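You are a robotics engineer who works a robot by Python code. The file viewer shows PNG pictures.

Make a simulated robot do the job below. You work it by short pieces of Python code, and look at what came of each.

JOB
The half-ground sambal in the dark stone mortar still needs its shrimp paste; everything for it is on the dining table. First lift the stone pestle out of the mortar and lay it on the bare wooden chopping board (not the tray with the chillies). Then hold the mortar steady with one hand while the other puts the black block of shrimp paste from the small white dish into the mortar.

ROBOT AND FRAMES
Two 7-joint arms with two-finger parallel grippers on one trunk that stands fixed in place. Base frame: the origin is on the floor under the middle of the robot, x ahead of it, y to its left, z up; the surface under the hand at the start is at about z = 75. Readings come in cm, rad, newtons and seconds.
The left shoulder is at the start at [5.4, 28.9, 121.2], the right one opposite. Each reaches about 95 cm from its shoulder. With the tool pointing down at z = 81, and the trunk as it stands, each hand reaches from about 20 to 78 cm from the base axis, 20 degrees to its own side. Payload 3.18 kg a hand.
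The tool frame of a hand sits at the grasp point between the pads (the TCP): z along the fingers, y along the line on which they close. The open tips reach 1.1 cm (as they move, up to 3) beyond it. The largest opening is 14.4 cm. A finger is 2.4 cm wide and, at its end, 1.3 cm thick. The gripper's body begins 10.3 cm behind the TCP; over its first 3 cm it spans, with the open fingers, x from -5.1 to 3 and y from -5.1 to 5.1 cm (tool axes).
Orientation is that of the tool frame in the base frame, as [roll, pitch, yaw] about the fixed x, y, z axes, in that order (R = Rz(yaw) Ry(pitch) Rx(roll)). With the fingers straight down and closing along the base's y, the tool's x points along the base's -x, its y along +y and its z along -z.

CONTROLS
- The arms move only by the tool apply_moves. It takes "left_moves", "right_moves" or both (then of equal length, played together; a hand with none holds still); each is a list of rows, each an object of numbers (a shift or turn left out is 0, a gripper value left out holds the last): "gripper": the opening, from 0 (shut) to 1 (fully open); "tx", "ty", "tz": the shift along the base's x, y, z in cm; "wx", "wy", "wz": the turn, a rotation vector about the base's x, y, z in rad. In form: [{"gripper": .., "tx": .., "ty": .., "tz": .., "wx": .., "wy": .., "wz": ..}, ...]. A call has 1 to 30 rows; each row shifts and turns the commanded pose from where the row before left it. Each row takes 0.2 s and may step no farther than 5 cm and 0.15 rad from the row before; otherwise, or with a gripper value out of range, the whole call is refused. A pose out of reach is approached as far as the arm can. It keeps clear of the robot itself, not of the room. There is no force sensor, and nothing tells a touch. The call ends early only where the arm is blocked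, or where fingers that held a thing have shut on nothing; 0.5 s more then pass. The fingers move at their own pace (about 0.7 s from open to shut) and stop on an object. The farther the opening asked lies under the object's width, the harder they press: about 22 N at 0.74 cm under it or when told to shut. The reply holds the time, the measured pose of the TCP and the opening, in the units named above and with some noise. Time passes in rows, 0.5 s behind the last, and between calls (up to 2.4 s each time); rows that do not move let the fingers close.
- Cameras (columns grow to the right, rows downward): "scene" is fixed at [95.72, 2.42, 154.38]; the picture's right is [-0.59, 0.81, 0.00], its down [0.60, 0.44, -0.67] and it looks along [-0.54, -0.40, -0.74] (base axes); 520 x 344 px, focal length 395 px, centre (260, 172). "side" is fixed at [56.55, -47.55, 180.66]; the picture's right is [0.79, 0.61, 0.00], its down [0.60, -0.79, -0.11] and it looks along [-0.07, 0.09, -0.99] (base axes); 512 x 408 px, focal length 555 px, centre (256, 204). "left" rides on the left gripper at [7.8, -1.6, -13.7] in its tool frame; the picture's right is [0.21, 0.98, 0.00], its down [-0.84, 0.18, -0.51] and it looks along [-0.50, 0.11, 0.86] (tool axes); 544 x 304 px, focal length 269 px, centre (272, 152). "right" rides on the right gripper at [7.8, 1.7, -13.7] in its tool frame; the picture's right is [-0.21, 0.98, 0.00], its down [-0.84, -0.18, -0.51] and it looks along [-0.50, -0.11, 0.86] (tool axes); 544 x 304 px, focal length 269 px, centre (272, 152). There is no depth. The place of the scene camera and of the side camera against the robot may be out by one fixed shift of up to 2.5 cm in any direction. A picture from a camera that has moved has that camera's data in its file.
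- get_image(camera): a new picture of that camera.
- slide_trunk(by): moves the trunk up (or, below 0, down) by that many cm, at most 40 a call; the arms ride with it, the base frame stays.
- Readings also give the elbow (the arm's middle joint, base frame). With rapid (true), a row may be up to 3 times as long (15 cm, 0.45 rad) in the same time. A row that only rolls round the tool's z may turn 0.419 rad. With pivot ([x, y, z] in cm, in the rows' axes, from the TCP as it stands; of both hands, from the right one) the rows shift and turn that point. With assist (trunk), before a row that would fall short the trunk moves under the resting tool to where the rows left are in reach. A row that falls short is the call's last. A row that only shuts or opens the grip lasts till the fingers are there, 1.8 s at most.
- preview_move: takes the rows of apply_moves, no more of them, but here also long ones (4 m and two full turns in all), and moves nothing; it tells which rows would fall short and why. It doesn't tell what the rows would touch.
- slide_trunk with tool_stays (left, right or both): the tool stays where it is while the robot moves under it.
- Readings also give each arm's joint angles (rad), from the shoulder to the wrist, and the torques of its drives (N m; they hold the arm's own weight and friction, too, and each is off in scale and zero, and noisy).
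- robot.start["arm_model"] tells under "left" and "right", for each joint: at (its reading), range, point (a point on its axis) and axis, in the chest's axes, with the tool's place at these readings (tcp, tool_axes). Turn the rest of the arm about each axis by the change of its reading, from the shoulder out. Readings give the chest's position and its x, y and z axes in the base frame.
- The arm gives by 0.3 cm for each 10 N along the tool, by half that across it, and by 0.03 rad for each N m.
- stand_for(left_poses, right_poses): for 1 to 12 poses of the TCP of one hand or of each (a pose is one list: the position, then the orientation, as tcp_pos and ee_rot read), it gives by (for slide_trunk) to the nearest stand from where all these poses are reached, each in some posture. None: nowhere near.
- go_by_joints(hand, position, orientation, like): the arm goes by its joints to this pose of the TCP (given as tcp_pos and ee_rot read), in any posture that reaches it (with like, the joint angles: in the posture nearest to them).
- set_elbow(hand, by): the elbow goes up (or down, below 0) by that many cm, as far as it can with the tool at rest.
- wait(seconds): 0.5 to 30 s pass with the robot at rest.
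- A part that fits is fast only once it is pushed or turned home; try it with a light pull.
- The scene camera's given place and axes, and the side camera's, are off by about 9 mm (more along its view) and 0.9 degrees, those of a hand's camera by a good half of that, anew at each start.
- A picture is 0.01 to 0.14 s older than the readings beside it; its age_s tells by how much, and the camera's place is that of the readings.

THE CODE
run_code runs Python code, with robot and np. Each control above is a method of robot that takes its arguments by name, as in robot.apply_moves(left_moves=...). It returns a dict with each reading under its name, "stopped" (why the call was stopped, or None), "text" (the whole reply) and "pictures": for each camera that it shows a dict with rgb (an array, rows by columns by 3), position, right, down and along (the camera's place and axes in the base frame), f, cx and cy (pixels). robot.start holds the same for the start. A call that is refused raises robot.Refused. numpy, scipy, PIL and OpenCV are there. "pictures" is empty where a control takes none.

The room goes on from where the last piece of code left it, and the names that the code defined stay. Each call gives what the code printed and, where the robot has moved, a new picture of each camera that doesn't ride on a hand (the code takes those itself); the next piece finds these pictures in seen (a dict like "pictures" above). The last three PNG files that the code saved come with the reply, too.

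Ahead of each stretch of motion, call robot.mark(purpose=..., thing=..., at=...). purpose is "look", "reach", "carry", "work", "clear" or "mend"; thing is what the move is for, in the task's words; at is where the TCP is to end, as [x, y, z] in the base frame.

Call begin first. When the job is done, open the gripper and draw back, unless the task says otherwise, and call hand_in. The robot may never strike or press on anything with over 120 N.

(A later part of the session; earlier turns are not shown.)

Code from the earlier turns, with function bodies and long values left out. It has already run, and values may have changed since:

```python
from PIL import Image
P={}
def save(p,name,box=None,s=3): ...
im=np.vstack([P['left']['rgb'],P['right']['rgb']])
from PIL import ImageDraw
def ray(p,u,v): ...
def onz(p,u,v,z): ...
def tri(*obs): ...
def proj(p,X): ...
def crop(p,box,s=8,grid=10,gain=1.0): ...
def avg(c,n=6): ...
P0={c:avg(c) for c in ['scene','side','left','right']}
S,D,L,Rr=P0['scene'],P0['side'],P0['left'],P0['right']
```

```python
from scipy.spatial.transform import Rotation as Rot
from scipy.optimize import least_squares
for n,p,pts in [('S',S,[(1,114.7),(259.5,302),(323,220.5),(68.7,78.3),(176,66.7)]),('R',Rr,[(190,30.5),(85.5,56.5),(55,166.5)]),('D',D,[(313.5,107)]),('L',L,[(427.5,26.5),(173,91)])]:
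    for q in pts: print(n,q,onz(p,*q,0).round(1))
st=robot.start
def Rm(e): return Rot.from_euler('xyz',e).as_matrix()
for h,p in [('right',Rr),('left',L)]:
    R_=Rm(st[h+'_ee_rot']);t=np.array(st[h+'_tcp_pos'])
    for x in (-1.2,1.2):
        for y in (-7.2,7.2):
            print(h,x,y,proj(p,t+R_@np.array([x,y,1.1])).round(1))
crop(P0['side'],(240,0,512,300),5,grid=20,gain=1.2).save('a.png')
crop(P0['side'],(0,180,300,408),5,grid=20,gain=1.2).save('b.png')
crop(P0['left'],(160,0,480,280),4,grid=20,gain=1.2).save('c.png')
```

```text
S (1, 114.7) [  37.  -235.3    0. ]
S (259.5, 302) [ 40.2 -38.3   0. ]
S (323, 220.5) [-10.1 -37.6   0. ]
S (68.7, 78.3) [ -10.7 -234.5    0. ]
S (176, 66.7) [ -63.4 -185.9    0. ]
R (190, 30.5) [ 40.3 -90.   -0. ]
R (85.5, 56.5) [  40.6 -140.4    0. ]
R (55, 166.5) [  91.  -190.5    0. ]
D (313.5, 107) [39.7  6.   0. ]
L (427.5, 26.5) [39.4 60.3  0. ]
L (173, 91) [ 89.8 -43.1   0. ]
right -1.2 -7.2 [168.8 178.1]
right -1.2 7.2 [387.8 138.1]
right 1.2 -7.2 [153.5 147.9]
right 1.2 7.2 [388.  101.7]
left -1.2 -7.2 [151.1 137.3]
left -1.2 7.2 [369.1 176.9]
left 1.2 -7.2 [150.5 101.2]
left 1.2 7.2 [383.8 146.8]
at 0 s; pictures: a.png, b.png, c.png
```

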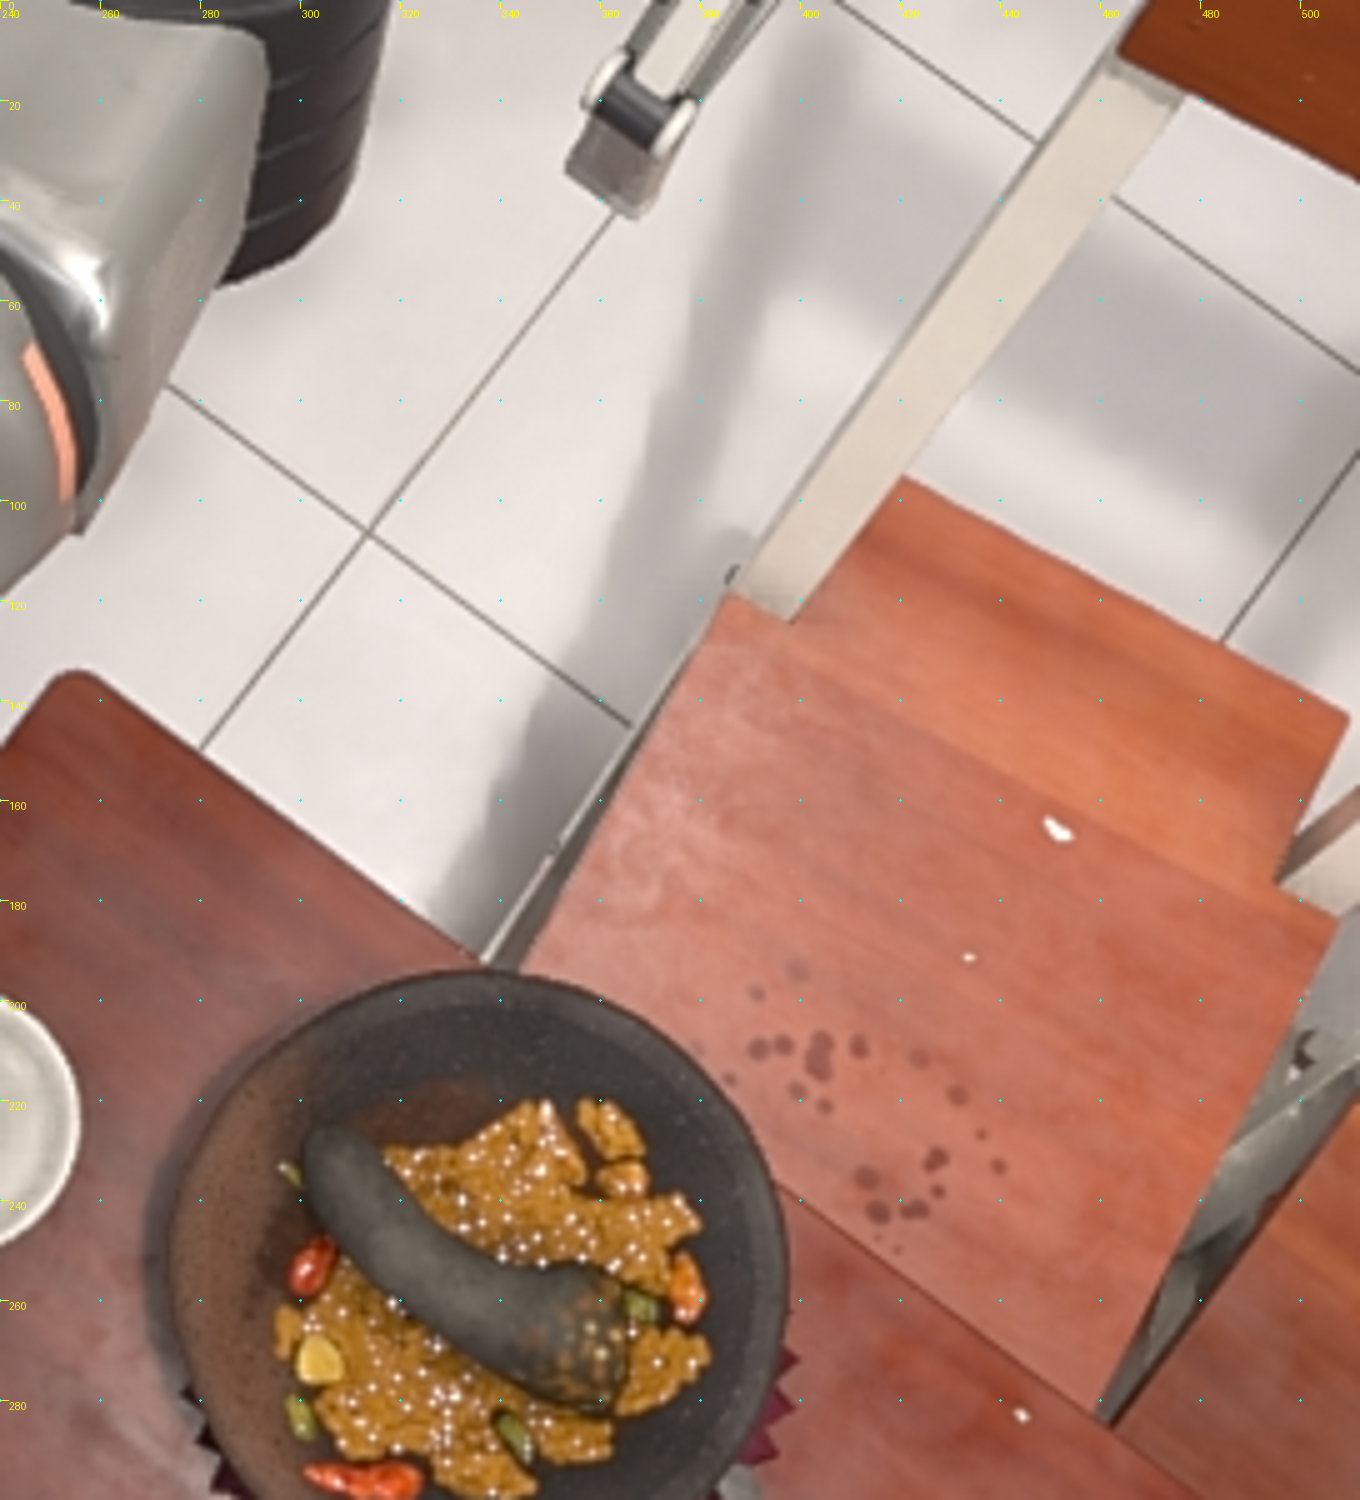

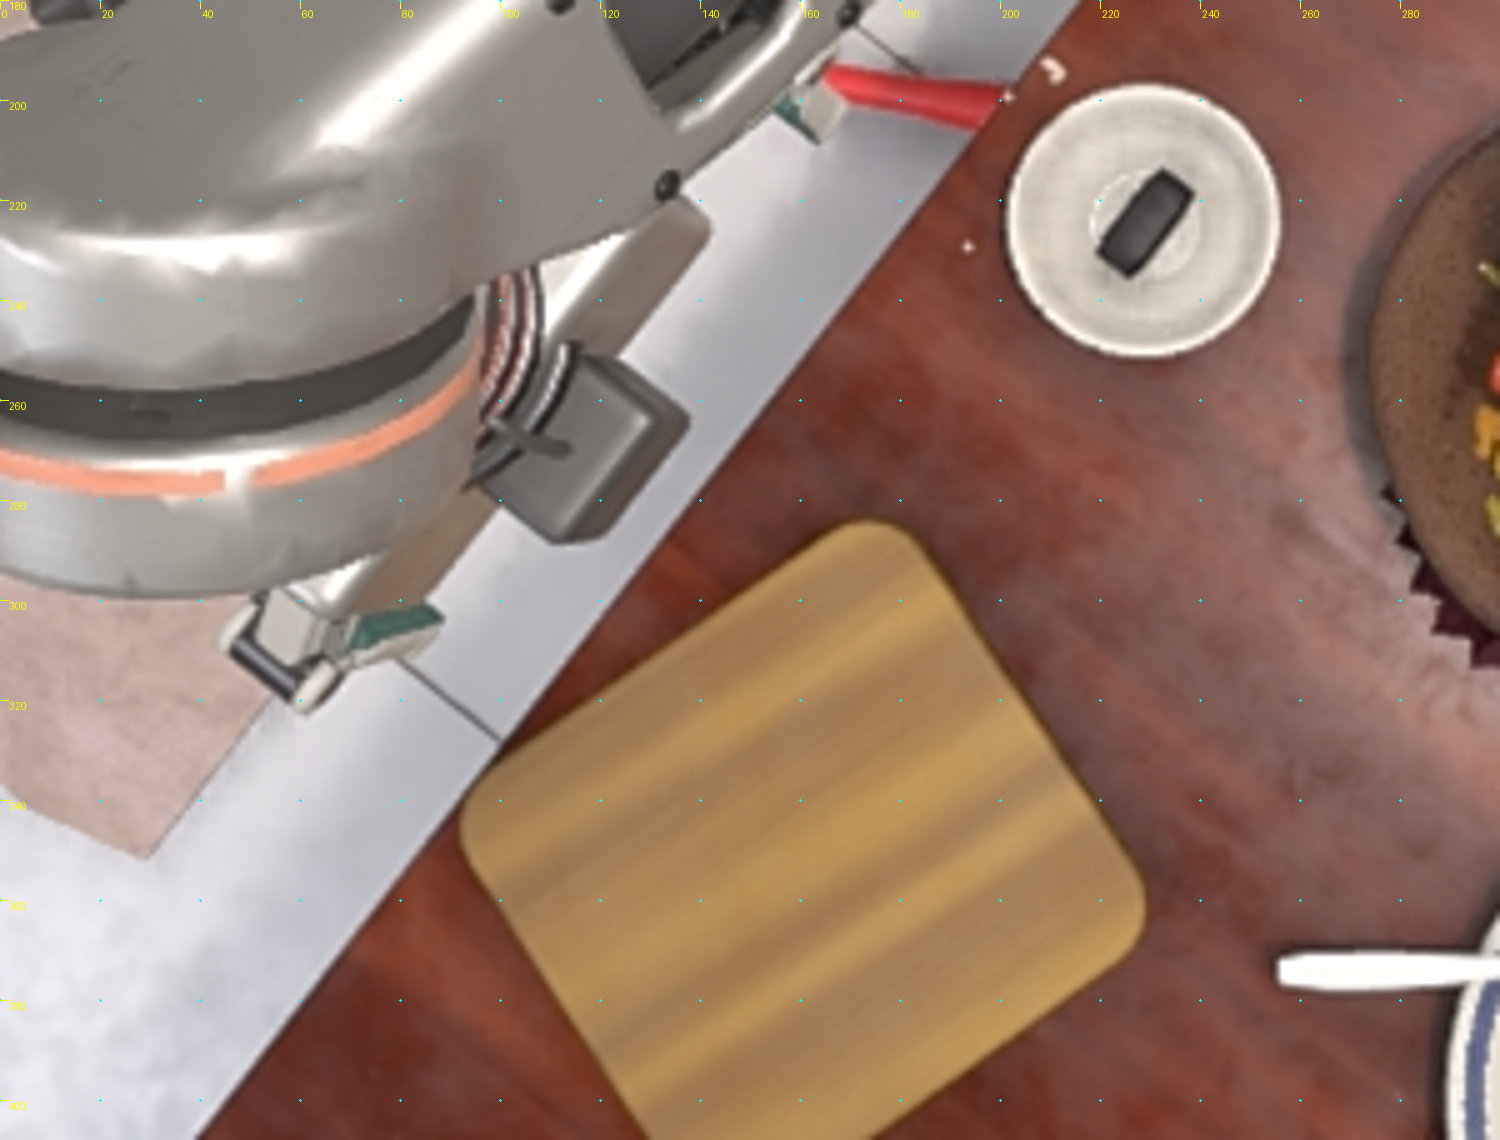

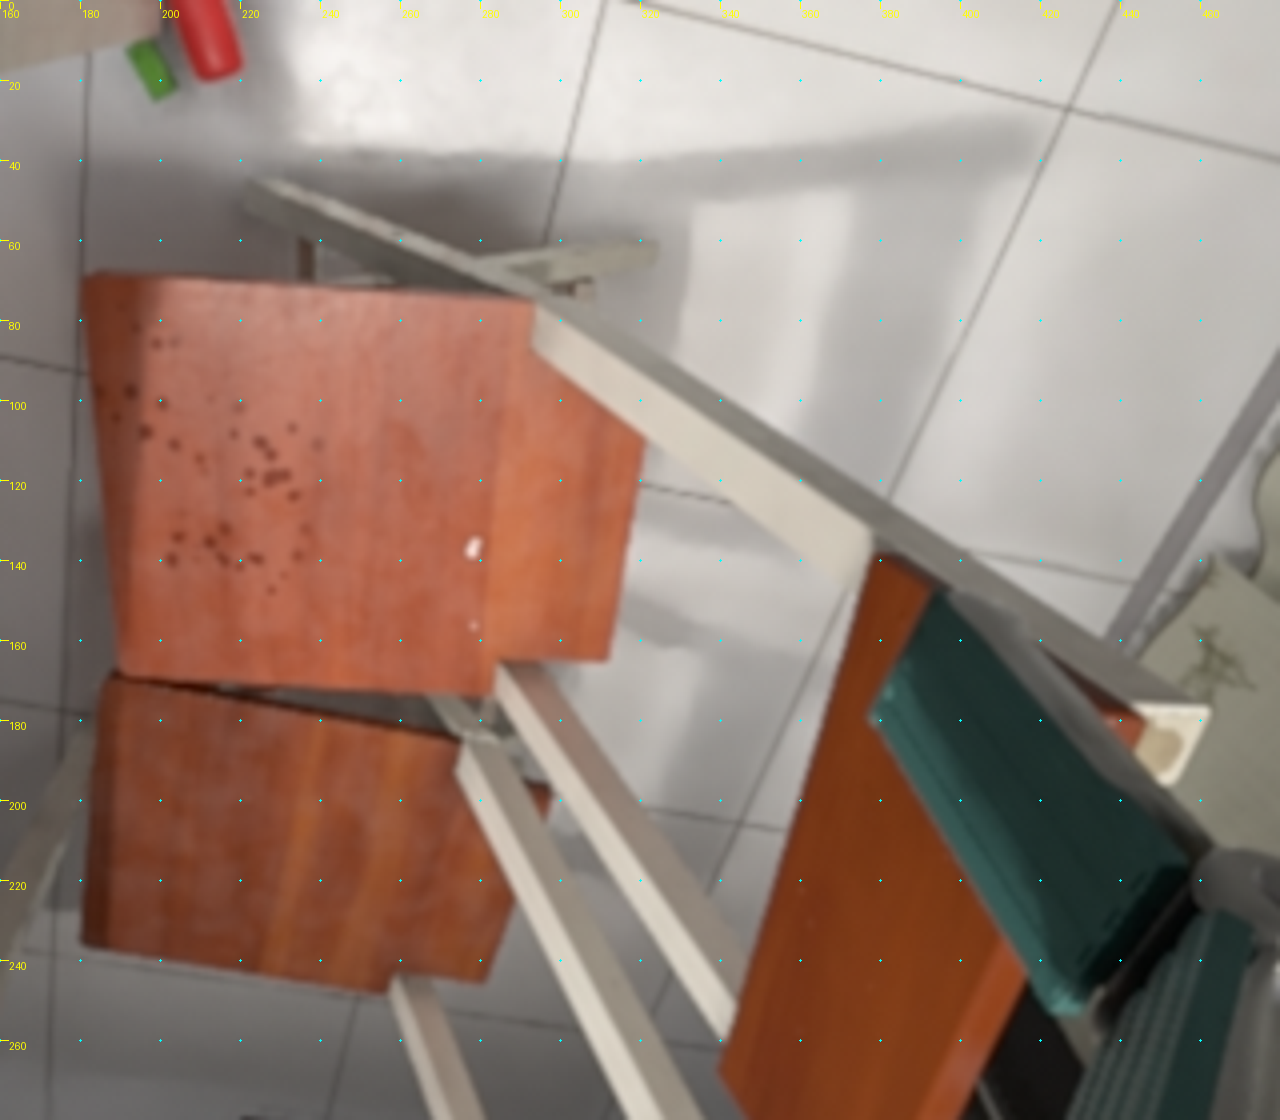

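```python
cams={'S':S,'D':D,'L':L,'R':Rr}
pts={
'block':dict(S=(229,188.7),D=(229,224.5),R=(345,62.7)),
'garlic':dict(S=(185,228),D=(304,272),R=(361.5,146.5),L=(35.3,96.5)),
'green':dict(S=(175.7,223.4),D=(300,283.3),R=(353,153),L=(19.7,99)),
'chilitip':dict(S=(166.7,222),D=(301,294),R=(346.3,160.5),L=(9.7,105.3)),
'green2':dict(D=(298,234.5),R=(386,122.5),L=(59.7,73.3)),
'crumb':dict(S=(253.6,182.8),D=(210.7,193.7),R=(354.5,18.5)),
'crumb2':dict(D=(201.5,199.2),R=(343.3,16.7)),
'crumb3':dict(D=(444.4,283),R=(420.5,203.2),L=(144.5,196.7)),
'spoon':dict(S=(114,198),D=(255.7,374),R=(270.5,179.5)),
'chair':dict(D=(451.5,165.7),L=(278.3,137),R=(474.7,110.5)),
'seat1':dict(D=(509.7,143),L=(312,165)),
'farcorner':dict(S=(98,94.5),R=(26.5,94.5)),
'nearcorner':dict(S=(301.5,209.5),D=(254.5,134)),
'orange':dict(S=(189.5,282.5),D=(377.3,257.5)),
}
tiles=[('S',(1,114.7),0,-4),('S',(259.5,302),0,0),('S',(323,220.5),-1,0),('S',(68.7,78.3),-1,-4),('S',(176,66.7),-2,-3),('R',(190,30.5),0,-1),('R',(85.5,56.5),0,-2),('R',(55,166.5),1,-3),('D',(313.7,106.7),0,1),('L',(427.3,27),0,2),('L',(179,92.7),1,0)]
def adj(p,dt,dr):
    q=dict(p);M=Rot.from_rotvec(dr).as_matrix()
    q['position']=np.array(p['position'])+dt
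    for k in ['right','down','along']: q[k]=M@np.array(p[k])
    return q
names=list(pts)
X0=np.array([tri(*[(cams[c],*uv) for c,uv in pts[n].items()])[0] for n in names])
def unpack(x):
    sh=x[:3];cc={}
    for i,c in enumerate('SDLR'):
        v=x[3+6*i:9+6*i]; cc[c]=adj(cams[c],v[:3]+(sh if c in 'SD' else 0),v[3:])
    return cc,x[27:31],x[31:].reshape(-1,3)
def res(x):
    cc,g,X=unpack(x);r=list(x[:3]/1.3)
    for i,c in enumerate('SDLR'):
        v=x[3+6*i:9+6*i];k=1 if c in 'SD' else .55
        r+=list(v[:3]/(.6*k))+list(v[3:]/(.009*k))
    for n,Xi in zip(names,X):
        for c,uv in pts[n].items(): r+=list((proj(cc[c],Xi)-uv)/.6)
    for c,uv,i,j in tiles:
        q=np.array([g[0],g[1],0])+Rot.from_rotvec([0,0,g[3]]).apply([i*g[2],j*g[2],0]); r+=list((proj(cc[c],q)-uv)/.8)
    zs=X[[names.index(n) for n in ['crumb','crumb2','crumb3','farcorner','nearcorner']],2]
    r+=list((zs-zs.mean())/.2)
    return np.array(r)
x0=np.r_[np.zeros(27),40,-40,50,0,X0.ravel()]
sol=least_squares(res,x0,loss='soft_l1')
C,g,X=unpack(sol.x)
print(sol.cost,sol.x[:3].round(2));print(sol.x[3:27].reshape(4,6).round(3),g)
for n,Xi in zip(names,X):print(n,Xi.round(2),{c:(proj(C[c],Xi)-uv).round(1).tolist() for c,uv in pts[n].items()})
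print(res(sol.x)[-27:].round(1))
```

```text
19.985155544037195 [-1.17  1.17 -0.06]
[[-1.553e+00  7.300e-02 -9.170e-01 -1.400e-02 -7.000e-03  1.800e-02]
 [ 4.800e-01  1.140e-01  8.440e-01  1.200e-02 -4.000e-03 -3.000e-03]
 [ 7.000e-03  1.190e-01 -3.120e-01  1.000e-03  1.000e-03 -0.000e+00]
 [ 5.000e-02 -1.950e-01  2.450e-01  1.000e-03  3.000e-03 -5.000e-03]] [ 3.96410263e+01 -3.99754830e+01  5.01690236e+01 -7.37956560e-04]
block [ 47.52 -41.93  77.45] {'S': [-0.2, 0.1], 'D': [-0.2, -0.1], 'R': [0.1, 0.1]}
garlic [ 63.81 -40.68  80.52] {'S': [-0.1, -0.2], 'D': [-0.2, 0.1], 'R': [0.1, 0.3], 'L': [0.2, -0.1]}
green [ 64.43 -42.69  81.25] {'S': [0.2, -0.1], 'D': [0.3, -0.1], 'R': [-0.4, 0.1], 'L': [0.0, -0.0]}
chilitip [ 65.63 -44.16  81.74] {'S': [0.2, 0.4], 'D': [0.0, 0.0], 'R': [0.0, 0.2], 'L': [-0.2, -0.2]}
green2 [ 58.94 -35.94  80.78] {'D': [0.0, 0.3], 'R': [0.2, -1.9], 'L': [-0.1, 0.3]}
crumb [ 40.92 -39.27  75.34] {'S': [-0.1, 0.3], 'D': [-0.2, -0.0], 'R': [0.0, -0.0]}
crumb2 [ 40.2  -41.16  75.3 ] {'D': [0.1, -0.0], 'R': [-0.1, -0.1]}
crumb3 [ 86.73 -25.82  75.39] {'D': [0.1, -0.1], 'R': [-0.4, 0.0], 'L': [0.1, -0.0]}
spoon [ 67.73 -60.2   80.56] {'S': [0.1, 0.0], 'D': [-0.0, 0.1], 'R': [0.1, 0.0]}
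chair [80.25  4.81 45.31] {'D': [-0.0, 0.2], 'L': [0.1, -0.3], 'R': [0.2, 0.2]}
seat1 [88.65 18.65 45.12] {'D': [0.0, -0.0], 'L': [-0.1, -0.1]}
farcorner [  40.62 -104.22   75.22] {'S': [0.5, -0.0], 'R': [-0.1, 0.3]}
nearcorner [ 40.52 -24.66  75.16] {'S': [-0.2, -0.4], 'D': [0.2, -0.1]}
orange [ 72.81 -30.53  80.85] {'S': [-0.1, 0.0], 'D': [-0.0, -0.0]}
[-1.7  0.2 -0.5  0.1  0.4 -0.3  1.2 -1.8 -2.1  1.1 -0.1 -0.3  0.2 -0.5
  0.1 -0.3 -0.1 -0.4 -0.3  0.4  0.1 -0.   0.3  0.1  0.5 -0.3 -0.6]
at 0 s; pictures: none, as the robot has not moved
```

```python
def cv(box,s,l): return [(box[0]+x/s,box[1]+y/s) for x,y in l]
bS,bD,bR,bL=((125,160),7),((190,180),6),((305,20),6),((0,0),6)
def circ(obs,x0):
    def f(x): return np.array([np.linalg.norm(onz(C[c],u,v,x[2])[:2]-x[:2])-x[3] for c,l in obs.items() for u,v in l])
    s=least_squares(f,x0);return s.x.round(2),s.fun.round(2)
mort={'S':cv(*bS,[(117,660),(540,314),(863,620),(460,972),(250,410),(740,385),(200,862),(760,845)]),
'D':cv(*bD,[(502,450),(875,84),(1247,455),(875,828),(610,195),(1140,195),(1140,715),(612,718)]),
'R':cv(*bR,[(190,840),(480,1071),(550,493),(300,605),(700,1020),(260,990)]),
'L':cv(*bL,[(270,303),(500,365),(700,510),(80,360),(790,950),(50,775)])}
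print('mortar',circ(mort,[65,-34,82,11]))
dish={'S':cv(*bS,[(580,185),(725,69),(868,175),(720,292)]),'D':cv(*bD,[(67,265),(232,100),(397,265),(232,430)]),'R':cv(*bR,[(81,280),(285,79),(431,230),(230,437)]),'L':cv(*bL,[(150,130),(288,10),(10,80)])}
print('dish',circ(dish,[47,-42,78,5]))
# board: top-face edges
bd={'S':[cv((0,85),5,l) for l in [[(830,225),(935,350)],[(920,408),(680,527)],[(605,515),(512,360)],[(530,302),(760,208)]]],
'D':[cv((0,180),5,l) for l in [[(490,765),(830,533)],[(920,548),(1130,865)],[(1120,965),(880,1135)],[(645,1135),(475,865)]]],
'R':[cv((15,0),4,l) for l in [[(640,250),(950,279)],[(1007,340),(989,590)],[(930,630),(670,608)],[(610,560),(583,310)]]]}
def fb(x):
    r=[]
    for c,es in bd.items():
        for k,l in enumerate(es):
            a=x[3]+np.pi-k*np.pi/2;n=np.array([np.cos(a),np.sin(a)])
            for u,v in l: r.append((onz(C[c],u,v,x[2])[:2]-x[:2])@n-x[4+k%2])
    return r
s=least_squares(fb,[52,-68,77,-.3,9,10]);print('board',s.x.round(2),s.fun.round(2))
for l in [(256,202),(294,232),(216,335),(176,302)]: print('block',onz(C['D'],*cv(*bD,[l])[0],77.8).round(2))
# pestle as a chain of spheres from silhouettes
sil={'D':cv(*bD,[(700,270),(672,287),(663,325),(680,380),(720,440),(780,490),(850,540),(920,587),(980,610),(1025,612),(1048,570),(1052,510),(1040,458),(1000,437),(950,442),(900,435),(850,410),(800,360),(760,305),(735,279)]),
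'S':cv(*bS,[(692,470),(670,438),(630,428),(580,440),(520,478),(450,530),(390,585),(340,640),(318,700),(345,750),(400,768),(460,750),(492,700),(502,635),(540,580),(600,545),(660,515)]),
'R':cv(*bR,[(545,590),(495,610),(465,665),(455,740),(455,820),(470,900),(492,965),(550,995),(612,985),(626,920),(605,870),(570,825),(558,770),(562,710)]),
'L':cv(*bL,[(385,445),(340,465),(312,530),(300,620),(303,720),(315,810),(440,730),(445,630),(458,540),(450,480),(425,452)])}
cl=cv(*bD,[(708,318),(750,385),(815,450),(890,497),(950,520),(995,528)])
c0=np.array([np.r_[onz(C['D'],u,v,82),r] for (u,v),r in zip(cl,[1.4,1.6,1.7,1.9,2.3,2.4])])
def chain(x):
    x=x.reshape(-1,4);t=np.linspace(0,len(x)-1,60)
    return np.stack([np.interp(t,range(len(x)),x[:,k]) for k in range(4)],1)
def fp(x):
    ch=chain(x);r=[]
    for c,l in sil.items():
        for u,v in l:
            o,d=ray(C[c],u,v);w=ch[:,:3]-o
            r.append((np.linalg.norm(w-np.outer(w@d,d),axis=1)-ch[:,3]).min())
    xx=x.reshape(-1,4)
    return np.r_[r,.05*(x-c0.ravel()),.2*np.diff(xx[:,2:],2,axis=0).ravel()]
s=least_squares(fp,c0.ravel(),loss='soft_l1',f_scale=.1);PE=s.x.reshape(-1,4);print(PE.round(2));print(s.fun[:62].round(2))
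```

```text
mortar (array([ 66.49, -34.79,  81.67,  11.19]), array([-0.11, -0.  , -0.  ,  0.22,  0.13, -0.34, -0.27,  0.24, -0.  ,
       -0.16, -0.06, -0.05, -0.2 , -0.02, -0.18,  0.05,  0.13, -0.17,
        0.08,  0.45,  0.55, -0.32,  0.04, -0.  ,  0.01, -0.14, -0.14,
        0.3 ]))
dish (array([ 47.55, -41.89,  78.9 ,   5.11]), array([-0.01,  0.1 , -0.  ,  0.07, -0.  , -0.05, -0.04,  0.04, -0.08,
       -0.01, -0.01, -0.04,  0.06,  0.  , -0.05]))
board [ 52.04 -68.2   77.25  -0.31   9.51   9.97] [-0.09  0.06 -0.04  0.23  0.12  0.09  0.26  0.05  0.09  0.   -0.06 -0.15
 -0.01 -0.03 -0.02 -0.15 -0.06  0.   -0.09  0.12 -0.07 -0.11 -0.05 -0.1 ]
block [ 46.89 -39.9   77.8 ]
block [ 48.41 -39.93  77.8 ]
block [ 48.44 -43.95  77.8 ]
block [ 46.82 -43.89  77.8 ]
[[ 60.1  -34.64  81.47   1.45]
 [ 61.98 -35.54  81.49   1.61]
 [ 65.11 -35.91  81.91   1.51]
 [ 67.05 -35.77  82.29   1.67]
 [ 69.4  -34.97  82.5    2.1 ]
 [ 70.11 -34.7   82.61   2.5 ]]
[-0.04 -0.09 -0.11  0.04  0.17  0.11  0.07  0.16  0.12  0.44 -0.1  -0.41
  0.04  0.03 -0.05 -0.05  0.01  0.06  0.08 -0.04  0.28  0.06 -0.02  0.09
 -0.07 -0.09 -0.09 -0.32 -0.05 -0.   -0.04  0.09  0.12  0.11 -0.12  0.01
  0.03  0.03  0.09  0.02 -0.04 -0.01 -0.06 -0.11  0.12  0.44 -0.12 -0.12
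  0.12  0.07 -0.03  0.   -0.01 -0.12 -0.02 -0.02  0.08 -0.27 -0.   -0.08
 -0.16  0.02]
at 0 s; pictures: none, as the robot has not moved
```

```python
RD=np.diag([-1.,1,-1])
def Rz(a): return Rot.from_rotvec([0,0,a]).as_matrix()
def row(dp,dR,g=None):
    w=Rot.from_matrix(dR).as_rotvec()
    r=dict(tx=float(dp[0]),ty=float(dp[1]),tz=float(dp[2]),wx=float(w[0]),wy=float(w[1]),wz=float(w[2]))
    if g is not None: r['gripper']=float(np.clip(g/14.4,0,1))
    return r
cmd={h:[np.array(st[h+'_tcp_pos'],float),Rm(st[h+'_ee_rot']),14.4] for h in ['left','right']}
def longrows(h,poses):
    p,R_,_=cmd[h];o=[]
    for q,Q in poses: o.append(row(np.array(q)-p,Q@R_.T));p=np.array(q,float);R_=Q
    return o
MC=np.array([66.5,-34.8,0])
def leftpose(az,el,back=0):
    az,el=np.radians([az,el]);e=np.array([np.cos(az),np.sin(az),0])
    z=-e*np.cos(el)-np.array([0,0,np.sin(el)]);x=np.array([-np.sin(az),np.cos(az),0]);y=np.cross(z,x)
    return MC+e*11.0+[0,0,82.2]-z*back,np.stack([x,y,z],1)
print(robot.preview_move(right_moves=longrows('right',[((65.7,-35.85,92),RD),((65.7,-35.85,83.5),RD),((65.7,-35.85,92),RD),((52,-68,90),RD),((52,-68,80.7),RD),((52,-68,88),RD),((47.5,-42,88),Rz(np.pi/2)@RD),((47.5,-42,79.5),Rz(np.pi/2)@RD),((47.5,-42,90),Rz(np.pi/2)@RD),((66,-35.5,90),Rz(np.pi/2)@RD),((66,-35.5,83),Rz(np.pi/2)@RD)]))['text'])
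for az in (105,120,135):
  for el in (35,45,55):
    print(az,el,robot.preview_move(left_moves=longrows('left',[leftpose(az,el,9),leftpose(az,el)]))['text'])
print('chair post',tri((C['D'],463.5,10),(C['L'],378.5,138.5)))
```

```text
right hand would fall short: row 1, 2, 3, 4, 7, 8, 9, 10, 11 (row 1: the arm would meet the robot's body; short by 32.3 cm and 0.0 rad; another posture of the arm reaches the last pose; with assist the robot looks for a place from which the rows are in reach)
105 35 every row is in reach
105 45 every row is in reach
105 55 left hand would fall short: row 2 (row 2: the arm would meet the robot's body; short by 2.2 cm and 0.0 rad; the last pose is in reach with the trunk moved by -10.0 cm; with assist the robot looks for a place from which the rows are in reach)
120 35 every row is in reach
120 45 every row is in reach
120 55 every row is in reach
135 35 left hand would fall short: row 1, 2 (row 1: joint 5 at its end (1 is at the shoulder); short by 2.9 cm and 0.122 rad; the last pose is in reach with the trunk moved by -10.0 cm; with assist the robot looks for a place from which the rows are in reach)
135 45 every row is in reach
135 55 left hand would fall short: row 2 (row 2: the arm would meet the robot's body; short by 1.8 cm and 0.0 rad; the last pose is in reach with the trunk moved by -5.0 cm; with assist the robot looks for a place from which the rows are in reach)
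chair post (array([58.32, 16.4 , 82.98]), [0.0, 0.0])
at 0 s; pictures: scene, side
```

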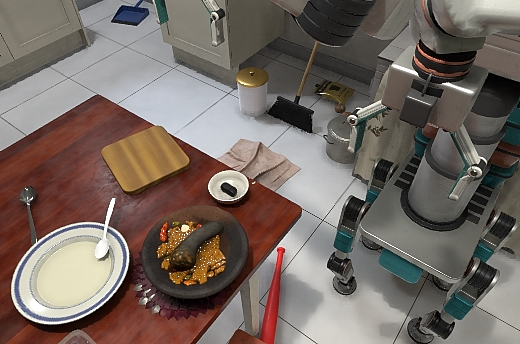

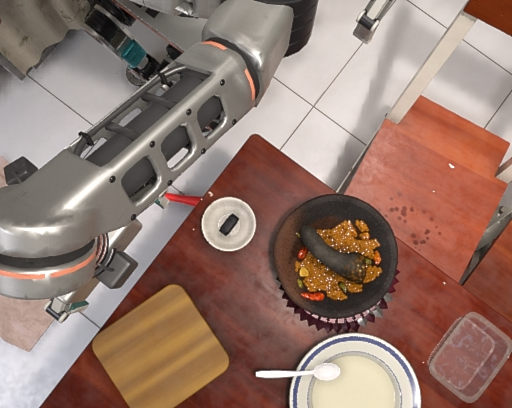

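```python
AM=st['arm_model'];CH=[np.array(st['chest position']),np.array(st['chest axes']).T]
def fk(h,q,full=False):
    m=AM[h];R_=np.eye(3);t=np.zeros(3);P_=[]
    for i in range(7):
        a=np.array(m['axis'][i]);a=a/np.linalg.norm(a);p=np.array(m['point'][i])
        P_.append(CH[0]+CH[1]@(R_@p+t))
        Ri=Rot.from_rotvec(a*(q[i]-m['at'][i])).as_matrix()
        t=t+R_@(p-Ri@p);R_=R_@Ri
    p=CH[0]+CH[1]@(R_@np.array(m['tcp'])+t);Q=CH[1]@R_@np.array(m['tool_axes']).T
    return (p,Q,np.array(P_)) if full else (p,Q)
for h in ['left','right']: print([a.round(2) for a in fk(h,st[h+'_joint angles'],True)])
def ik(h,p,Q,q0,w=.02):
    lo,hi=np.array(AM[h]['range']).T
    def f(q):
        a,B=fk(h,q);return np.r_[a-p,30*Rot.from_matrix(B@Q.T).as_rotvec(),w*(q-q0)]
    s=least_squares(f,np.clip(q0,lo+.02,hi-.02),bounds=(lo+.01,hi-.01),max_nfev=60);return s.x,np.linalg.norm(s.fun[:6])
rng=np.random.default_rng(0)
qR=np.array(st['right_joint angles'])
q,e=ik('right',np.array([65.7,-35.85,92]),RD,qR);print('near',q.round(2),e,fk('right',q,True)[2][3].round(1))
lo,hi=np.array(AM['right']['range']).T;o=[]
for i in range(40):
    q,e=ik('right',np.array([65.7,-35.85,92]),RD,rng.uniform(lo,hi))
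    if e<.1:o.append(q)
for q in sorted(o,key=lambda q:np.linalg.norm(q-qR)):print(q.round(2),round(np.linalg.norm(q-qR),2),fk('right',q,True)[2][3].round(1))
E=lambda Q:Rot.from_matrix(Q).as_euler('xyz').tolist()
print(robot.stand_for(right_poses=[[65.7,-35.85,83.5]+E(RD),[52,-68,80.7]+E(RD),[47.5,-42,79.5]+E(Rz(np.pi/2)@RD)],left_poses=[list(leftpose(115,45)[0])+E(leftpose(115,45)[1])])['text'])
for tgt in [(65.7,-35.85,92),(65.7,-35.85,83.5),(60,-54,100),(66,-48,95),(50,-60,100),(42,-54,100)]:
    print(tgt,robot.preview_move(right_moves=longrows('right',[(tgt,RD)]))['text'])
```

```text
[array([ 49.16,  -4.29, 110.11]), array([[-1.,  0., -0.],
       [ 0.,  1.,  0.],
       [ 0.,  0., -1.]]), array([[  5.29,  21.51, 121.34],
       [  5.29,  28.81, 121.34],
       [ 15.13,  29.38, 126.05],
       [ 38.46,  27.62, 136.6 ],
       [ 43.76,  17.78, 137.1 ],
       [ 49.21,  -4.33, 135.2 ],
       [ 49.2 ,  -4.32, 129.71]])]
[array([ 41.99, -54.16, 113.83]), array([[-1.,  0., -0.],
       [ 0.,  1., -0.],
       [ 0., -0., -1.]]), array([[  5.29, -21.61, 121.34],
       [  5.29, -28.91, 121.34],
       [ 15.82, -26.25, 122.46],
       [ 40.97, -22.87, 126.33],
       [ 43.38, -32.85, 130.79],
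       [ 41.99, -54.15, 138.92],
       [ 42.  , -54.16, 133.42]])]
near [ 1.22 -0.39  1.01  1.22  1.21  2.29  1.64] 4.895616940323577e-05 [ 38.2 -17.5 110.4]
[ 1.22 -0.39  1.01  1.22  1.21  2.29  1.64] 1.64 [ 38.2 -17.5 110.4]
[ 1.09 -0.29  0.74  1.22  1.28  2.55  1.54] 1.68 [ 37.6 -20.4 106.6]
[ 1.   -0.17  0.48  1.22  1.3   2.85  1.42] 1.78 [ 37.  -24.3 103.7]
[ 1.82 -0.39  2.13  1.22  0.77  1.45  2.03] 2.21 [ 39.4 -17.5 127.6]
[ 1.88 -0.35  2.26  1.22  0.69  1.36  2.09] 2.34 [ 39.4 -18.7 129.5]
[ 1.92 -0.31  2.36  1.22  0.62  1.29  2.15] 2.45 [ 39.4 -19.8 130.8]
[ 1.96 -0.27  2.45  1.22  0.54  1.24  2.21] 2.55 [ 39.3 -21.  132. ]
[ 0.97  0.36 -0.35  1.22  2.41  2.85  2.06] 3.21 [ 35.1 -40.6 103.7]
[ 1.84 -0.38  2.18  1.22 -1.6  -1.41 -0.29] 4.61 [ 39.4 -17.9 128.4]
[ 1.19  0.62 -0.95  1.22 -2.82  2.25  2.79] 4.62 [ 34.8 -47.8 111. ]
[ 1.18  0.61 -0.93  1.22 -2.85  2.27  2.77] 4.62 [ 34.8 -47.7 110.6]
[ 1.18  0.61 -0.93  1.22 -2.85  2.27  2.77] 4.62 [ 34.8 -47.7 110.6]
[ 2.   -0.22  2.56  1.22 -2.06 -1.18 -0.22] 4.72 [ 39.2 -22.6 133.3]
[ 1.42  0.69 -1.39  1.22  2.06 -1.94  1.15] 5.57 [ 35.  -49.8 116.9]
[ 1.81  0.63 -2.12  1.22  2.33 -1.49  0.92] 5.67 [ 35.8 -48.3 126.7]
[ 1.04  0.48 -0.59  1.22  1.86 -2.57  1.38] 5.77 [ 34.8 -44.2 106.3]
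[ 0.97  0.36 -0.36  1.22  1.84 -2.84  1.49] 5.95 [ 35.1 -40.7 103.8]
[ 0.97  0.36 -0.35  1.22  1.84 -2.85  1.49] 5.96 [ 35.1 -40.6 103.7]
by: -20.0
(65.7, -35.85, 92) right hand would fall short: row 1 (row 1: the arm would meet the robot's body; short by 32.3 cm and 0.0 rad; another posture of the arm reaches the last pose; with assist the robot looks for a place from which the rows are in reach)
(65.7, -35.85, 83.5) right hand would fall short: row 1 (row 1: the arm would meet the robot's body; short by 36.4 cm and 0.0 rad; another posture of the arm reaches the last pose; with assist the robot looks for a place from which the rows are in reach)
(60, -54, 100) every row is in reach
(66, -48, 95) right hand would fall short: row 1 (row 1: the arm would meet the robot's body; short by 13.8 cm and 0.0 rad; another posture of the arm reaches the last pose; with assist the robot looks for a place from which the rows are in reach)
(50, -60, 100) every row is in reach
(42, -54, 100) right hand would fall short: row 1 (row 1: the arm would meet the robot's body; short by 3.5 cm and 0.0 rad; another posture of the arm reaches the last pose; with assist the robot looks for a place from which the rows are in reach)
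at 0 s; pictures: scene, side
```

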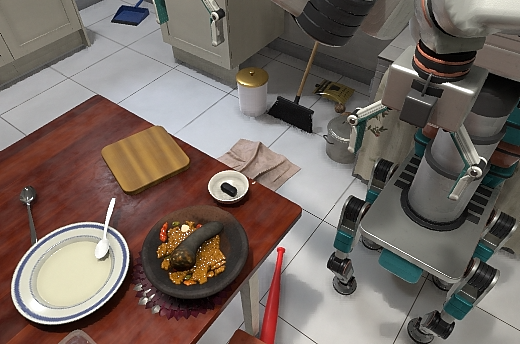

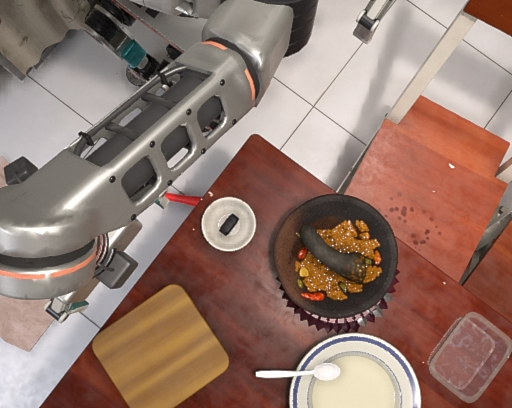

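```python
def follow(h,q,poses,n=15):
    p,Q=fk(h,q);out=[]
    for p2,Q2 in poses:
        w=Rot.from_matrix(Q2@Q.T).as_rotvec();p2=np.array(p2,float)
        for s in np.linspace(0,1,n+1)[1:]:
            q,e=ik(h,p+(p2-p)*s,Rot.from_rotvec(w*s).as_matrix()@Q,q)
        p,Q=p2,Q2;print(p2.round(1),q.round(2),round(e,2),fk(h,q,True)[2][3].round(1))
    return q
follow('right',qR,[((42,-54,103.5),RD)])
follow('right',qR,[((60,-54,100),RD)])
follow('right',qR,[((55.4,-50.7,103.3),RD)])
follow('right',qR,[((45,-52,111),RD)])
p0=cmd['right'][0]
for lp in [(49,15,110),(49,5,108),(52,-4.3,100)]:
  for tgt in [(65.7,-35.85,92),(42,-54,100)]:
    print(lp,tgt,robot.preview_move(left_moves=longrows('left',[(lp,RD),(lp,RD)]),right_moves=longrows('right',[(p0,RD),(tgt,RD)]))['text'])
for ps in [[65.7,-35.85,83.5]+E(RD),[52,-68,80.7]+E(RD),[47.5,-42,79.5]+E(Rz(np.pi/2)@RD),[47.5,-42,79.5]+E(Rz(-np.pi/2)@RD)]:
    print(ps,robot.stand_for(right_poses=[ps])['text'])
for az in (100,115,130):
  for el in (30,45):
    print(az,el,robot.stand_for(left_poses=[list(leftpose(az,el)[0])+E(leftpose(az,el)[1])])['text'])
qL=np.array(st['left_joint angles'])
follow('left',qL,[leftpose(115,40,9),leftpose(115,40)])
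```

```text
[ 42.  -54.  103.5] [ 1.43 -0.26  1.2   1.93  0.61  2.52  0.51] 0.0 [ 40.9 -22.5 116.7]
[ 60. -54. 100.] [ 1.26 -0.03  0.9   1.26  0.92  2.78  0.95] 0.0 [ 40.4 -30.2 111.4]
[ 55.4 -50.7 103.3] [ 1.36 -0.22  1.05  1.52  0.68  2.72  0.8 ] 0.0 [ 40.8 -23.6 114.6]
[ 45. -52. 111.] [ 1.61 -0.29  1.17  1.81  0.42  2.56  0.57] 0.0 [ 40.9 -21.1 123.2]
(49, 15, 110) (65.7, -35.85, 92) right hand would fall short: row 2 (row 2: the arm would meet the robot's body; short by 32.1 cm and 0.0 rad; another posture of the arm reaches the last pose; with assist the robot looks for a place from which the rows are in reach)
(49, 15, 110) (42, -54, 100) right hand would fall short: row 2 (row 2: the arm would meet the robot's body; short by 3.9 cm and 0.0 rad; another posture of the arm reaches the last pose; with assist the robot looks for a place from which the rows are in reach)
(49, 5, 108) (65.7, -35.85, 92) right hand would fall short: row 2 (row 2: the arm would meet the robot's body; short by 32.4 cm and 0.0 rad; another posture of the arm reaches the last pose; with assist the robot looks for a place from which the rows are in reach)
(49, 5, 108) (42, -54, 100) right hand would fall short: row 2 (row 2: the arm would meet the robot's body; short by 4.0 cm and 0.0 rad; another posture of the arm reaches the last pose; with assist the robot looks for a place from which the rows are in reach)
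(52, -4.3, 100) (65.7, -35.85, 92) right hand would fall short: row 2 (row 2: the arm would meet the robot's body; short by 32.4 cm and 0.0 rad; another posture of the arm reaches the last pose; with assist the robot looks for a place from which the rows are in reach)
(52, -4.3, 100) (42, -54, 100) right hand would fall short: row 2 (row 2: the arm would meet the robot's body; short by 4.0 cm and 0.0 rad; another posture of the arm reaches the last pose; with assist the robot looks for a place from which the rows are in reach)
[65.7, -35.85, 83.5, 3.141592653589793, 0.0, 3.141592653589793] by: -20.0
[52, -68, 80.7, 3.141592653589793, 0.0, 3.141592653589793] by: -20.0
[47.5, -42, 79.5, 3.1415926535897927, 0.0, -1.570796326794897] by: 0.0
[47.5, -42, 79.5, -3.1415926535897927, 0.0, 1.570796326794897] by: 0.0
100 30 by: -20.0
100 45 by: -20.0
115 30 by: -10.0
115 45 by: -20.0
130 30 by: None
130 45 by: -10.0
[ 58.9 -18.6  88. ] [ 1.24  0.13 -1.58  1.42 -2.34  0.71 -1.44] 0.0 [ 39.5  30.3 108.7]
[ 61.9 -24.8  82.2] [ 1.16 -0.12 -1.59  0.98 -2.12  0.57 -1.69] 0.0 [ 37.7  21.2 106.3]
at 0 s; pictures: scene, side
```

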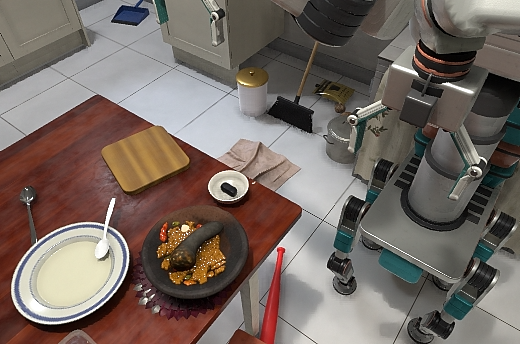

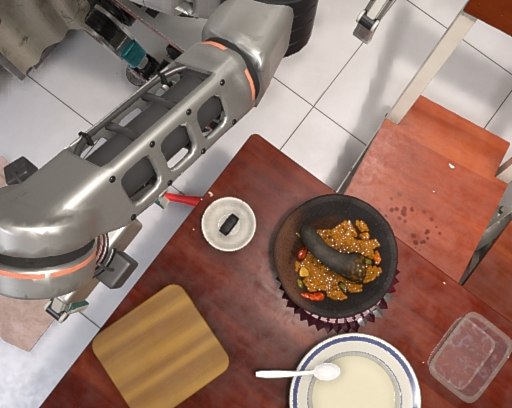

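```python
def ikf(h,p,Q,q0,q3):
    lo,hi=np.array(AM[h]['range']).T
    def f(q):
        a,B=fk(h,q);return np.r_[a-p,30*Rot.from_matrix(B@Q.T).as_rotvec(),10*(q[2]-q3)]
    s=least_squares(f,np.clip(q0,lo+.02,hi-.02),bounds=(lo+.01,hi-.01),max_nfev=40);return s.x,np.linalg.norm(s.fun)
def pathinfo(q):
    T=np.array([fk('right',qR+(q-qR)*s)[0] for s in np.linspace(0,1,41)])
    a,b=T[0],T[-1];u=np.clip((T-a)@(b-a)/((b-a)@(b-a)),0,1)
    return np.linalg.norm(T-a-np.outer(u,b-a),axis=1).max().round(1),np.linalg.norm(np.diff(T,axis=0),axis=1).sum().round(1),T[:,2].min().round(1)
cands=[]
for yaw in (0,np.pi):
  for q3 in (-.6,-.9,-1.2,-1.5,-1.8,-2.1,-2.4):
    got=[]
    for w in [(2,-2,1),(2,-2,-2),(-2,2,2.5),(-2,2,-2.5),(-2,2,0),(2.6,2.6,2),(2.6,2.6,-1)]:
        q,e=ikf('right',np.array([65.7,-35.85,95]),Rz(yaw)@RD,np.r_[1.4,.6,q3,1.2,w],q3)
        if e<.05 and not any(np.linalg.norm(q-g_)<.05 for g_ in got):
            got.append(q);cands.append((yaw,q));print(round(yaw,2),q.round(2),pathinfo(q),fk('right',q,True)[2][3].round(1))
```

```text
0 [ 1.09  0.49 -0.6   1.23  1.98 -2.68  1.48] (np.float64(61.2), np.float64(191.8), np.float64(95.0)) [ 35.5 -44.4 107.8]
0 [ 1.09  0.49 -0.6   1.23  2.85  2.69  2.36] (np.float64(29.7), np.float64(80.5), np.float64(95.0)) [ 35.5 -44.4 107.8]
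0 [ 1.21  0.6  -0.9   1.23  2.01 -2.38  1.34] (np.float64(65.5), np.float64(202.3), np.float64(95.0)) [ 35.2 -47.5 111.7]
0 [ 1.36  0.67 -1.2   1.23  2.07 -2.14  1.24] (np.float64(69.8), np.float64(212.8), np.float64(95.0)) [ 35.1 -49.3 115.7]
0 [ 1.36  0.67 -1.2   1.23 -2.55  2.14  2.91] (np.float64(51.0), np.float64(153.9), np.float64(95.0)) [ 35.1 -49.3 115.7]
0 [ 1.53  0.7  -1.5   1.23  2.14 -1.93  1.15] (np.float64(74.2), np.float64(222.9), np.float64(95.0)) [ 35.1 -50.  119.8]
0 [ 1.69  0.69 -1.8   1.23  2.24 -1.74  1.06] (np.float64(78.3), np.float64(232.6), np.float64(95.0)) [ 35.2 -49.8 123.8]
0 [ 1.85  0.64 -2.1   1.23  2.36 -1.56  0.94] (np.float64(82.2), np.float64(241.7), np.float64(95.0)) [ 35.4 -48.5 127.9]
0 [ 1.99  0.55 -2.4   1.23  2.53 -1.37  0.8 ] (np.float64(85.9), np.float64(250.4), np.float64(95.0)) [ 35.8 -46.1 131.9]
3.14 [ 1.09  0.49 -0.6   1.23  1.98 -2.68 -1.66] (np.float64(61.2), np.float64(191.8), np.float64(95.0)) [ 35.5 -44.4 107.8]
3.14 [ 1.09  0.49 -0.6   1.23  2.85  2.69 -0.79] (np.float64(29.7), np.float64(80.5), np.float64(95.0)) [ 35.5 -44.4 107.8]
3.14 [ 1.21  0.6  -0.9   1.23  2.01 -2.38 -1.8 ] (np.float64(65.5), np.float64(202.3), np.float64(95.0)) [ 35.2 -47.5 111.7]
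3.14 [ 1.36  0.67 -1.2   1.23  2.07 -2.14 -1.9 ] (np.float64(69.8), np.float64(212.8), np.float64(95.0)) [ 35.1 -49.3 115.7]
3.14 [ 1.36  0.67 -1.2   1.23 -2.55  2.14 -0.23] (np.float64(51.0), np.float64(153.9), np.float64(95.0)) [ 35.1 -49.3 115.7]
3.14 [ 1.53  0.7  -1.5   1.23  2.14 -1.93 -1.99] (np.float64(74.2), np.float64(223.0), np.float64(95.0)) [ 35.1 -50.  119.8]
3.14 [ 1.53  0.7  -1.5   1.23 -2.25  1.93 -0.1 ] (np.float64(54.9), np.float64(163.6), np.float64(95.0)) [ 35.1 -50.  119.8]
3.14 [ 1.69  0.69 -1.8   1.23  2.24 -1.74 -2.09] (np.float64(78.3), np.float64(232.6), np.float64(95.0)) [ 35.2 -49.8 123.8]
3.14 [ 1.7   0.69 -1.8   1.23 -1.97  1.74 -0.02] (np.float64(58.9), np.float64(173.7), np.float64(95.0)) [ 35.2 -49.8 123.8]
3.14 [ 1.85  0.64 -2.1   1.23  2.36 -1.56 -2.2 ] (np.float64(82.2), np.float64(241.7), np.float64(95.0)) [ 35.4 -48.5 127.9]
3.14 [ 1.85  0.64 -2.1   1.23 -1.7   1.56  0.03] (np.float64(63.0), np.float64(184.2), np.float64(95.0)) [ 35.4 -48.5 127.9]
3.14 [ 1.99  0.55 -2.4   1.23  2.53 -1.37 -2.34] (np.float64(85.9), np.float64(250.5), np.float64(95.0)) [ 35.8 -46.1 131.9]
3.14 [ 1.99  0.55 -2.4   1.23 -1.39  1.38  0.02] (np.float64(67.3), np.float64(195.2), np.float64(95.0)) [ 35.8 -46.1 131.9]
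at 0 s; pictures: none, as the robot has not moved
```

```python
def lean(p,deg):
    d=np.array(p[:2])-[5.3,-28.9];d/=np.linalg.norm(d)
    return Rot.from_rotvec(np.radians(deg)*np.array([d[1],-d[0],0])).as_matrix()
def Ry(deg): return Rot.from_rotvec([0,-np.radians(deg),0]).as_matrix()
for p,yaw in [((65.7,-35.85,83.5),0),((52,-68,80.7),-.5),((47.5,-42,79.3),np.pi/2),((47.5,-42,79.3),-np.pi/2)]:
  for ln in (0,10):
    print(p,round(yaw,2),ln)
    for q3 in (.9,.6,.3,0,-.3,-.6):
        q,e=ikf('right',np.array(p),lean(p,ln)@Rz(yaw)@RD,np.r_[1,0,q3,1.4,1.7-q3,2.5,1.5-yaw*.9],q3)
        print('   ',q.round(2),round(e,2),fk('right',q,True)[2][3].round(1))
for ln in (0,10,20,30):
  for mid in [(60,-54,100),(62,-56,95),(58,-60,95),(66,-54,100)]:
    print(ln,mid,robot.preview_move(right_moves=longrows('right',[(mid,Ry(ln)@RD),((64,-35.85,92),Ry(ln)@RD),((65.7,-35.85,83.5),Ry(ln)@RD)]))['text'][:140])
```

```text
(65.7, -35.85, 83.5) 0 0
    [ 1.05 -0.33  0.9   1.15  1.48  2.16  1.8 ] 0.0 [ 36.5 -19.4 104.8]
    [ 0.93 -0.21  0.6   1.15  1.64  2.37  1.8 ] 0.0 [ 35.3 -23.1 101.4]
    [ 0.85 -0.05  0.3   1.15  1.86  2.53  1.86] 0.0 [ 34.3 -28.   99.1]
    [0.83 0.13 0.   1.15 2.2  2.57 2.04] 0.0 [ 33.5 -33.7  98.7]
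    [ 0.85  0.31 -0.3   1.15  2.64  2.46  2.33] 0.0 [ 33.2 -39.1 100.1]
    [ 0.9   0.39 -0.47  1.15  2.85  2.39  2.48] 1.45 [ 33.4 -41.3 101.6]
(65.7, -35.85, 83.5) 0 10
    [ 0.95 -0.39  0.85  1.36  1.66  2.05  1.8 ] 0.64 [ 34.2 -17.2 102.3]
    [ 0.82 -0.28  0.6   1.38  1.78  2.21  1.84] 0.0 [ 32.7 -20.4  98.7]
    [ 0.73 -0.09  0.3   1.38  1.99  2.38  1.95] 0.0 [ 31.3 -26.6  95.7]
    [0.69 0.14 0.   1.38 2.33 2.41 2.19] 0.0 [ 30.3 -34.   95.2]
    [ 0.73  0.36 -0.3   1.38  2.76  2.29  2.51] 0.0 [ 30.  -41.   97.3]
    [ 0.77  0.42 -0.42  1.38  2.85  2.27  2.61] 2.08 [ 30.4 -42.5  98.5]
(52, -68, 80.7) -0.5 0
    [0.85 0.28 0.9  1.11 1.79 2.31 1.82] 0.0 [ 32.  -41.5  99.8]
    [0.71 0.43 0.6  1.11 2.11 2.43 1.96] 0.0 [ 27.8 -45.8  98. ]
    [0.6  0.62 0.3  1.11 2.56 2.39 2.22] 0.0 [ 23.9 -50.8  98.7]
    [0.59 0.74 0.09 1.09 2.85 2.29 2.41] 1.03 [ 22.4 -53.6 100.6]
    [0.65 0.75 0.01 1.04 2.85 2.31 2.42] 3.61 [ 23.5 -53.7 101.6]
    [ 0.7   0.76 -0.07  0.99  2.85  2.32  2.43] 6.19 [ 24.5 -53.8 102.7]
(52, -68, 80.7) -0.5 10
    [0.74 0.2  0.9  1.34 1.95 2.2  1.87] 0.0 [ 30.1 -38.5  96.3]
    [0.56 0.39 0.6  1.34 2.28 2.3  2.09] 0.0 [ 24.5 -44.4  94.4]
    [0.42 0.64 0.3  1.34 2.76 2.21 2.44] 0.0 [ 19.4 -51.3  96.1]
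    [0.43 0.7  0.18 1.32 2.85 2.18 2.54] 2.12 [ 19.2 -52.9  97.5]
    [0.47 0.72 0.11 1.29 2.85 2.2  2.57] 4.71 [ 20.  -53.3  98.4]
    [0.52 0.74 0.02 1.26 2.85 2.21 2.59] 7.28 [ 20.9 -53.6  99.4]
(47.5, -42, 79.3) 1.57 0
    [ 0.65 -0.39  0.85  1.83  1.39  2.51 -0.39] 0.63 [ 27.4 -17.2  94.7]
    [ 0.5  -0.25  0.62  1.84  1.32  2.85 -0.48] 0.26 [ 24.1 -21.7  90.8]
    [ 0.41 -0.16  0.49  1.85  1.47  2.85 -0.32] 2.56 [ 21.6 -24.6  88.9]
    [ 0.28  0.48 -0.02  1.85  2.39  2.85  0.45] 0.26 [ 16.7 -45.5  90.8]
    [ 0.32  0.66 -0.21  1.84  2.85  2.56  0.89] 1.01 [ 17.  -50.7  94.4]
    [ 0.37  0.68 -0.3   1.82  2.85  2.57  0.93] 3.57 [ 18.2 -51.1  95.3]
(47.5, -42, 79.3) 1.57 10
    [ 0.52 -0.39  0.77  1.97  1.67  2.4  -0.25] 1.49 [ 23.8 -17.   92.1]
    [ 0.4  -0.29  0.6   1.99  1.7   2.53 -0.19] 0.0 [ 20.8 -20.3  89.4]
    [0.23 0.06 0.3  1.99 1.92 2.77 0.05] 0.0 [ 15.9 -31.9  86.5]
    [0.16 0.48 0.   1.99 2.61 2.5  0.76] 0.0 [ 13.1 -45.7  89.8]
    [ 0.2   0.65 -0.17  1.98  2.85  2.36  1.05] 1.6 [ 13.8 -50.4  93. ]
    [ 0.26  0.68 -0.27  1.98  2.85  2.38  1.12] 4.07 [ 15.1 -51.2  94.1]
(47.5, -42, 79.3) -1.57 0
    [ 0.65 -0.39  0.85  1.84  1.39  2.51  2.76] 0.63 [ 27.4 -17.2  94.7]
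    [ 0.5  -0.25  0.62  1.84  1.32  2.85  2.66] 0.26 [ 24.1 -21.7  90.8]
    [ 0.41 -0.16  0.49  1.85  1.47  2.85  2.82] 2.57 [ 21.6 -24.6  88.9]
    [ 0.32 -0.02  0.35  1.84  1.68  2.85  2.99] 4.55 [ 19.1 -29.1  87.5]
    [ 0.32 -0.01  0.32  1.85  1.68  2.85  2.99] 7.06 [ 18.9 -29.4  87.4]
    [ 0.31 -0.01  0.3   1.85  1.68  2.85  2.99] 9.78 [ 18.8 -29.6  87.4]
(47.5, -42, 79.3) -1.57 10
    [ 0.52 -0.39  0.77  1.97  1.67  2.4   2.89] 1.49 [ 23.7 -17.   92.1]
    [ 0.4  -0.29  0.6   1.99  1.7   2.53  2.95] 0.0 [ 20.8 -20.4  89.4]
    [ 0.27 -0.03  0.37  1.99  1.73  2.85  2.99] 1.0 [ 17.4 -28.9  86.9]
    [ 0.27 -0.03  0.34  1.99  1.72  2.85  2.99] 3.64 [ 17.3 -29.   86.8]
    [ 0.27 -0.02  0.32  1.99  1.7   2.85  2.99] 6.48 [ 17.2 -29.1  86.8]
    [ 0.26 -0.02  0.29  2.    1.69  2.85  2.99] 9.34 [ 17.1 -29.2  86.7]
0 (60, -54, 100) right hand would fall short: row 2, 3 (row 2: the arm would meet the robot's body; short by 15.4 cm and 0.0 rad; another posture of the arm 
0 (62, -56, 95) right hand would fall short: row 2, 3 (row 2: the arm would meet the robot's body; short by 14.5 cm and 0.0 rad; another posture of the arm 
0 (58, -60, 95) right hand would fall short: row 2, 3 (row 2: the arm would meet the robot's body; short by 17.4 cm and 0.0 rad; another posture of the arm 
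0 (66, -54, 100) right hand would fall short: row 2, 3 (row 2: the arm would meet the robot's body; short by 11.7 cm and 0.0 rad; another posture of the arm 
10 (60, -54, 100) right hand would fall short: row 2, 3 (row 2: the arm would meet the robot's body; short by 19.1 cm and 0.0 rad; another posture of the arm 
10 (62, -56, 95) right hand would fall short: row 2 (row 2: the arm would meet the robot's body; short by 10.0 cm and 0.0 rad; another posture of the arm rea
10 (58, -60, 95) right hand would fall short: row 2, 3 (row 2: the arm would meet the robot's body; short by 20.5 cm and 0.0 rad; another posture of the arm 
10 (66, -54, 100) right hand would fall short: row 2 (row 2: the arm would meet the robot's body; short by 11.6 cm and 0.0 rad; another posture of the arm rea
20 (60, -54, 100) right hand would fall short: row 1, 2, 3 (row 1: the arm would meet the robot's body; short by 5.7 cm and 0.087 rad; another posture of the 
20 (62, -56, 95) right hand would fall short: row 1, 2, 3 (row 1: the arm would meet the robot's body; short by 7.0 cm and 0.087 rad; another posture of the 
20 (58, -60, 95) every row is in reach
20 (66, -54, 100) every row is in reach
30 (60, -54, 100) right hand would fall short: row 1, 2, 3 (row 1: the arm would meet the robot's body; short by 8.3 cm and 0.192 rad; another posture of the 
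30 (62, -56, 95) right hand would fall short: row 1, 2, 3 (row 1: the arm would meet the robot's body; short by 11.5 cm and 0.227 rad; another posture of the
30 (58, -60, 95) right hand would fall short: row 2, 3 (row 2: the arm would meet the robot's body; short by 24.9 cm and 0.0 rad; another posture of the arm 
30 (66, -54, 100) right hand would fall short: row 1, 2, 3 (row 1: the arm would meet the robot's body; short by 8.1 cm and 0.157 rad; another posture of the
at 0 s; pictures: scene, side
```

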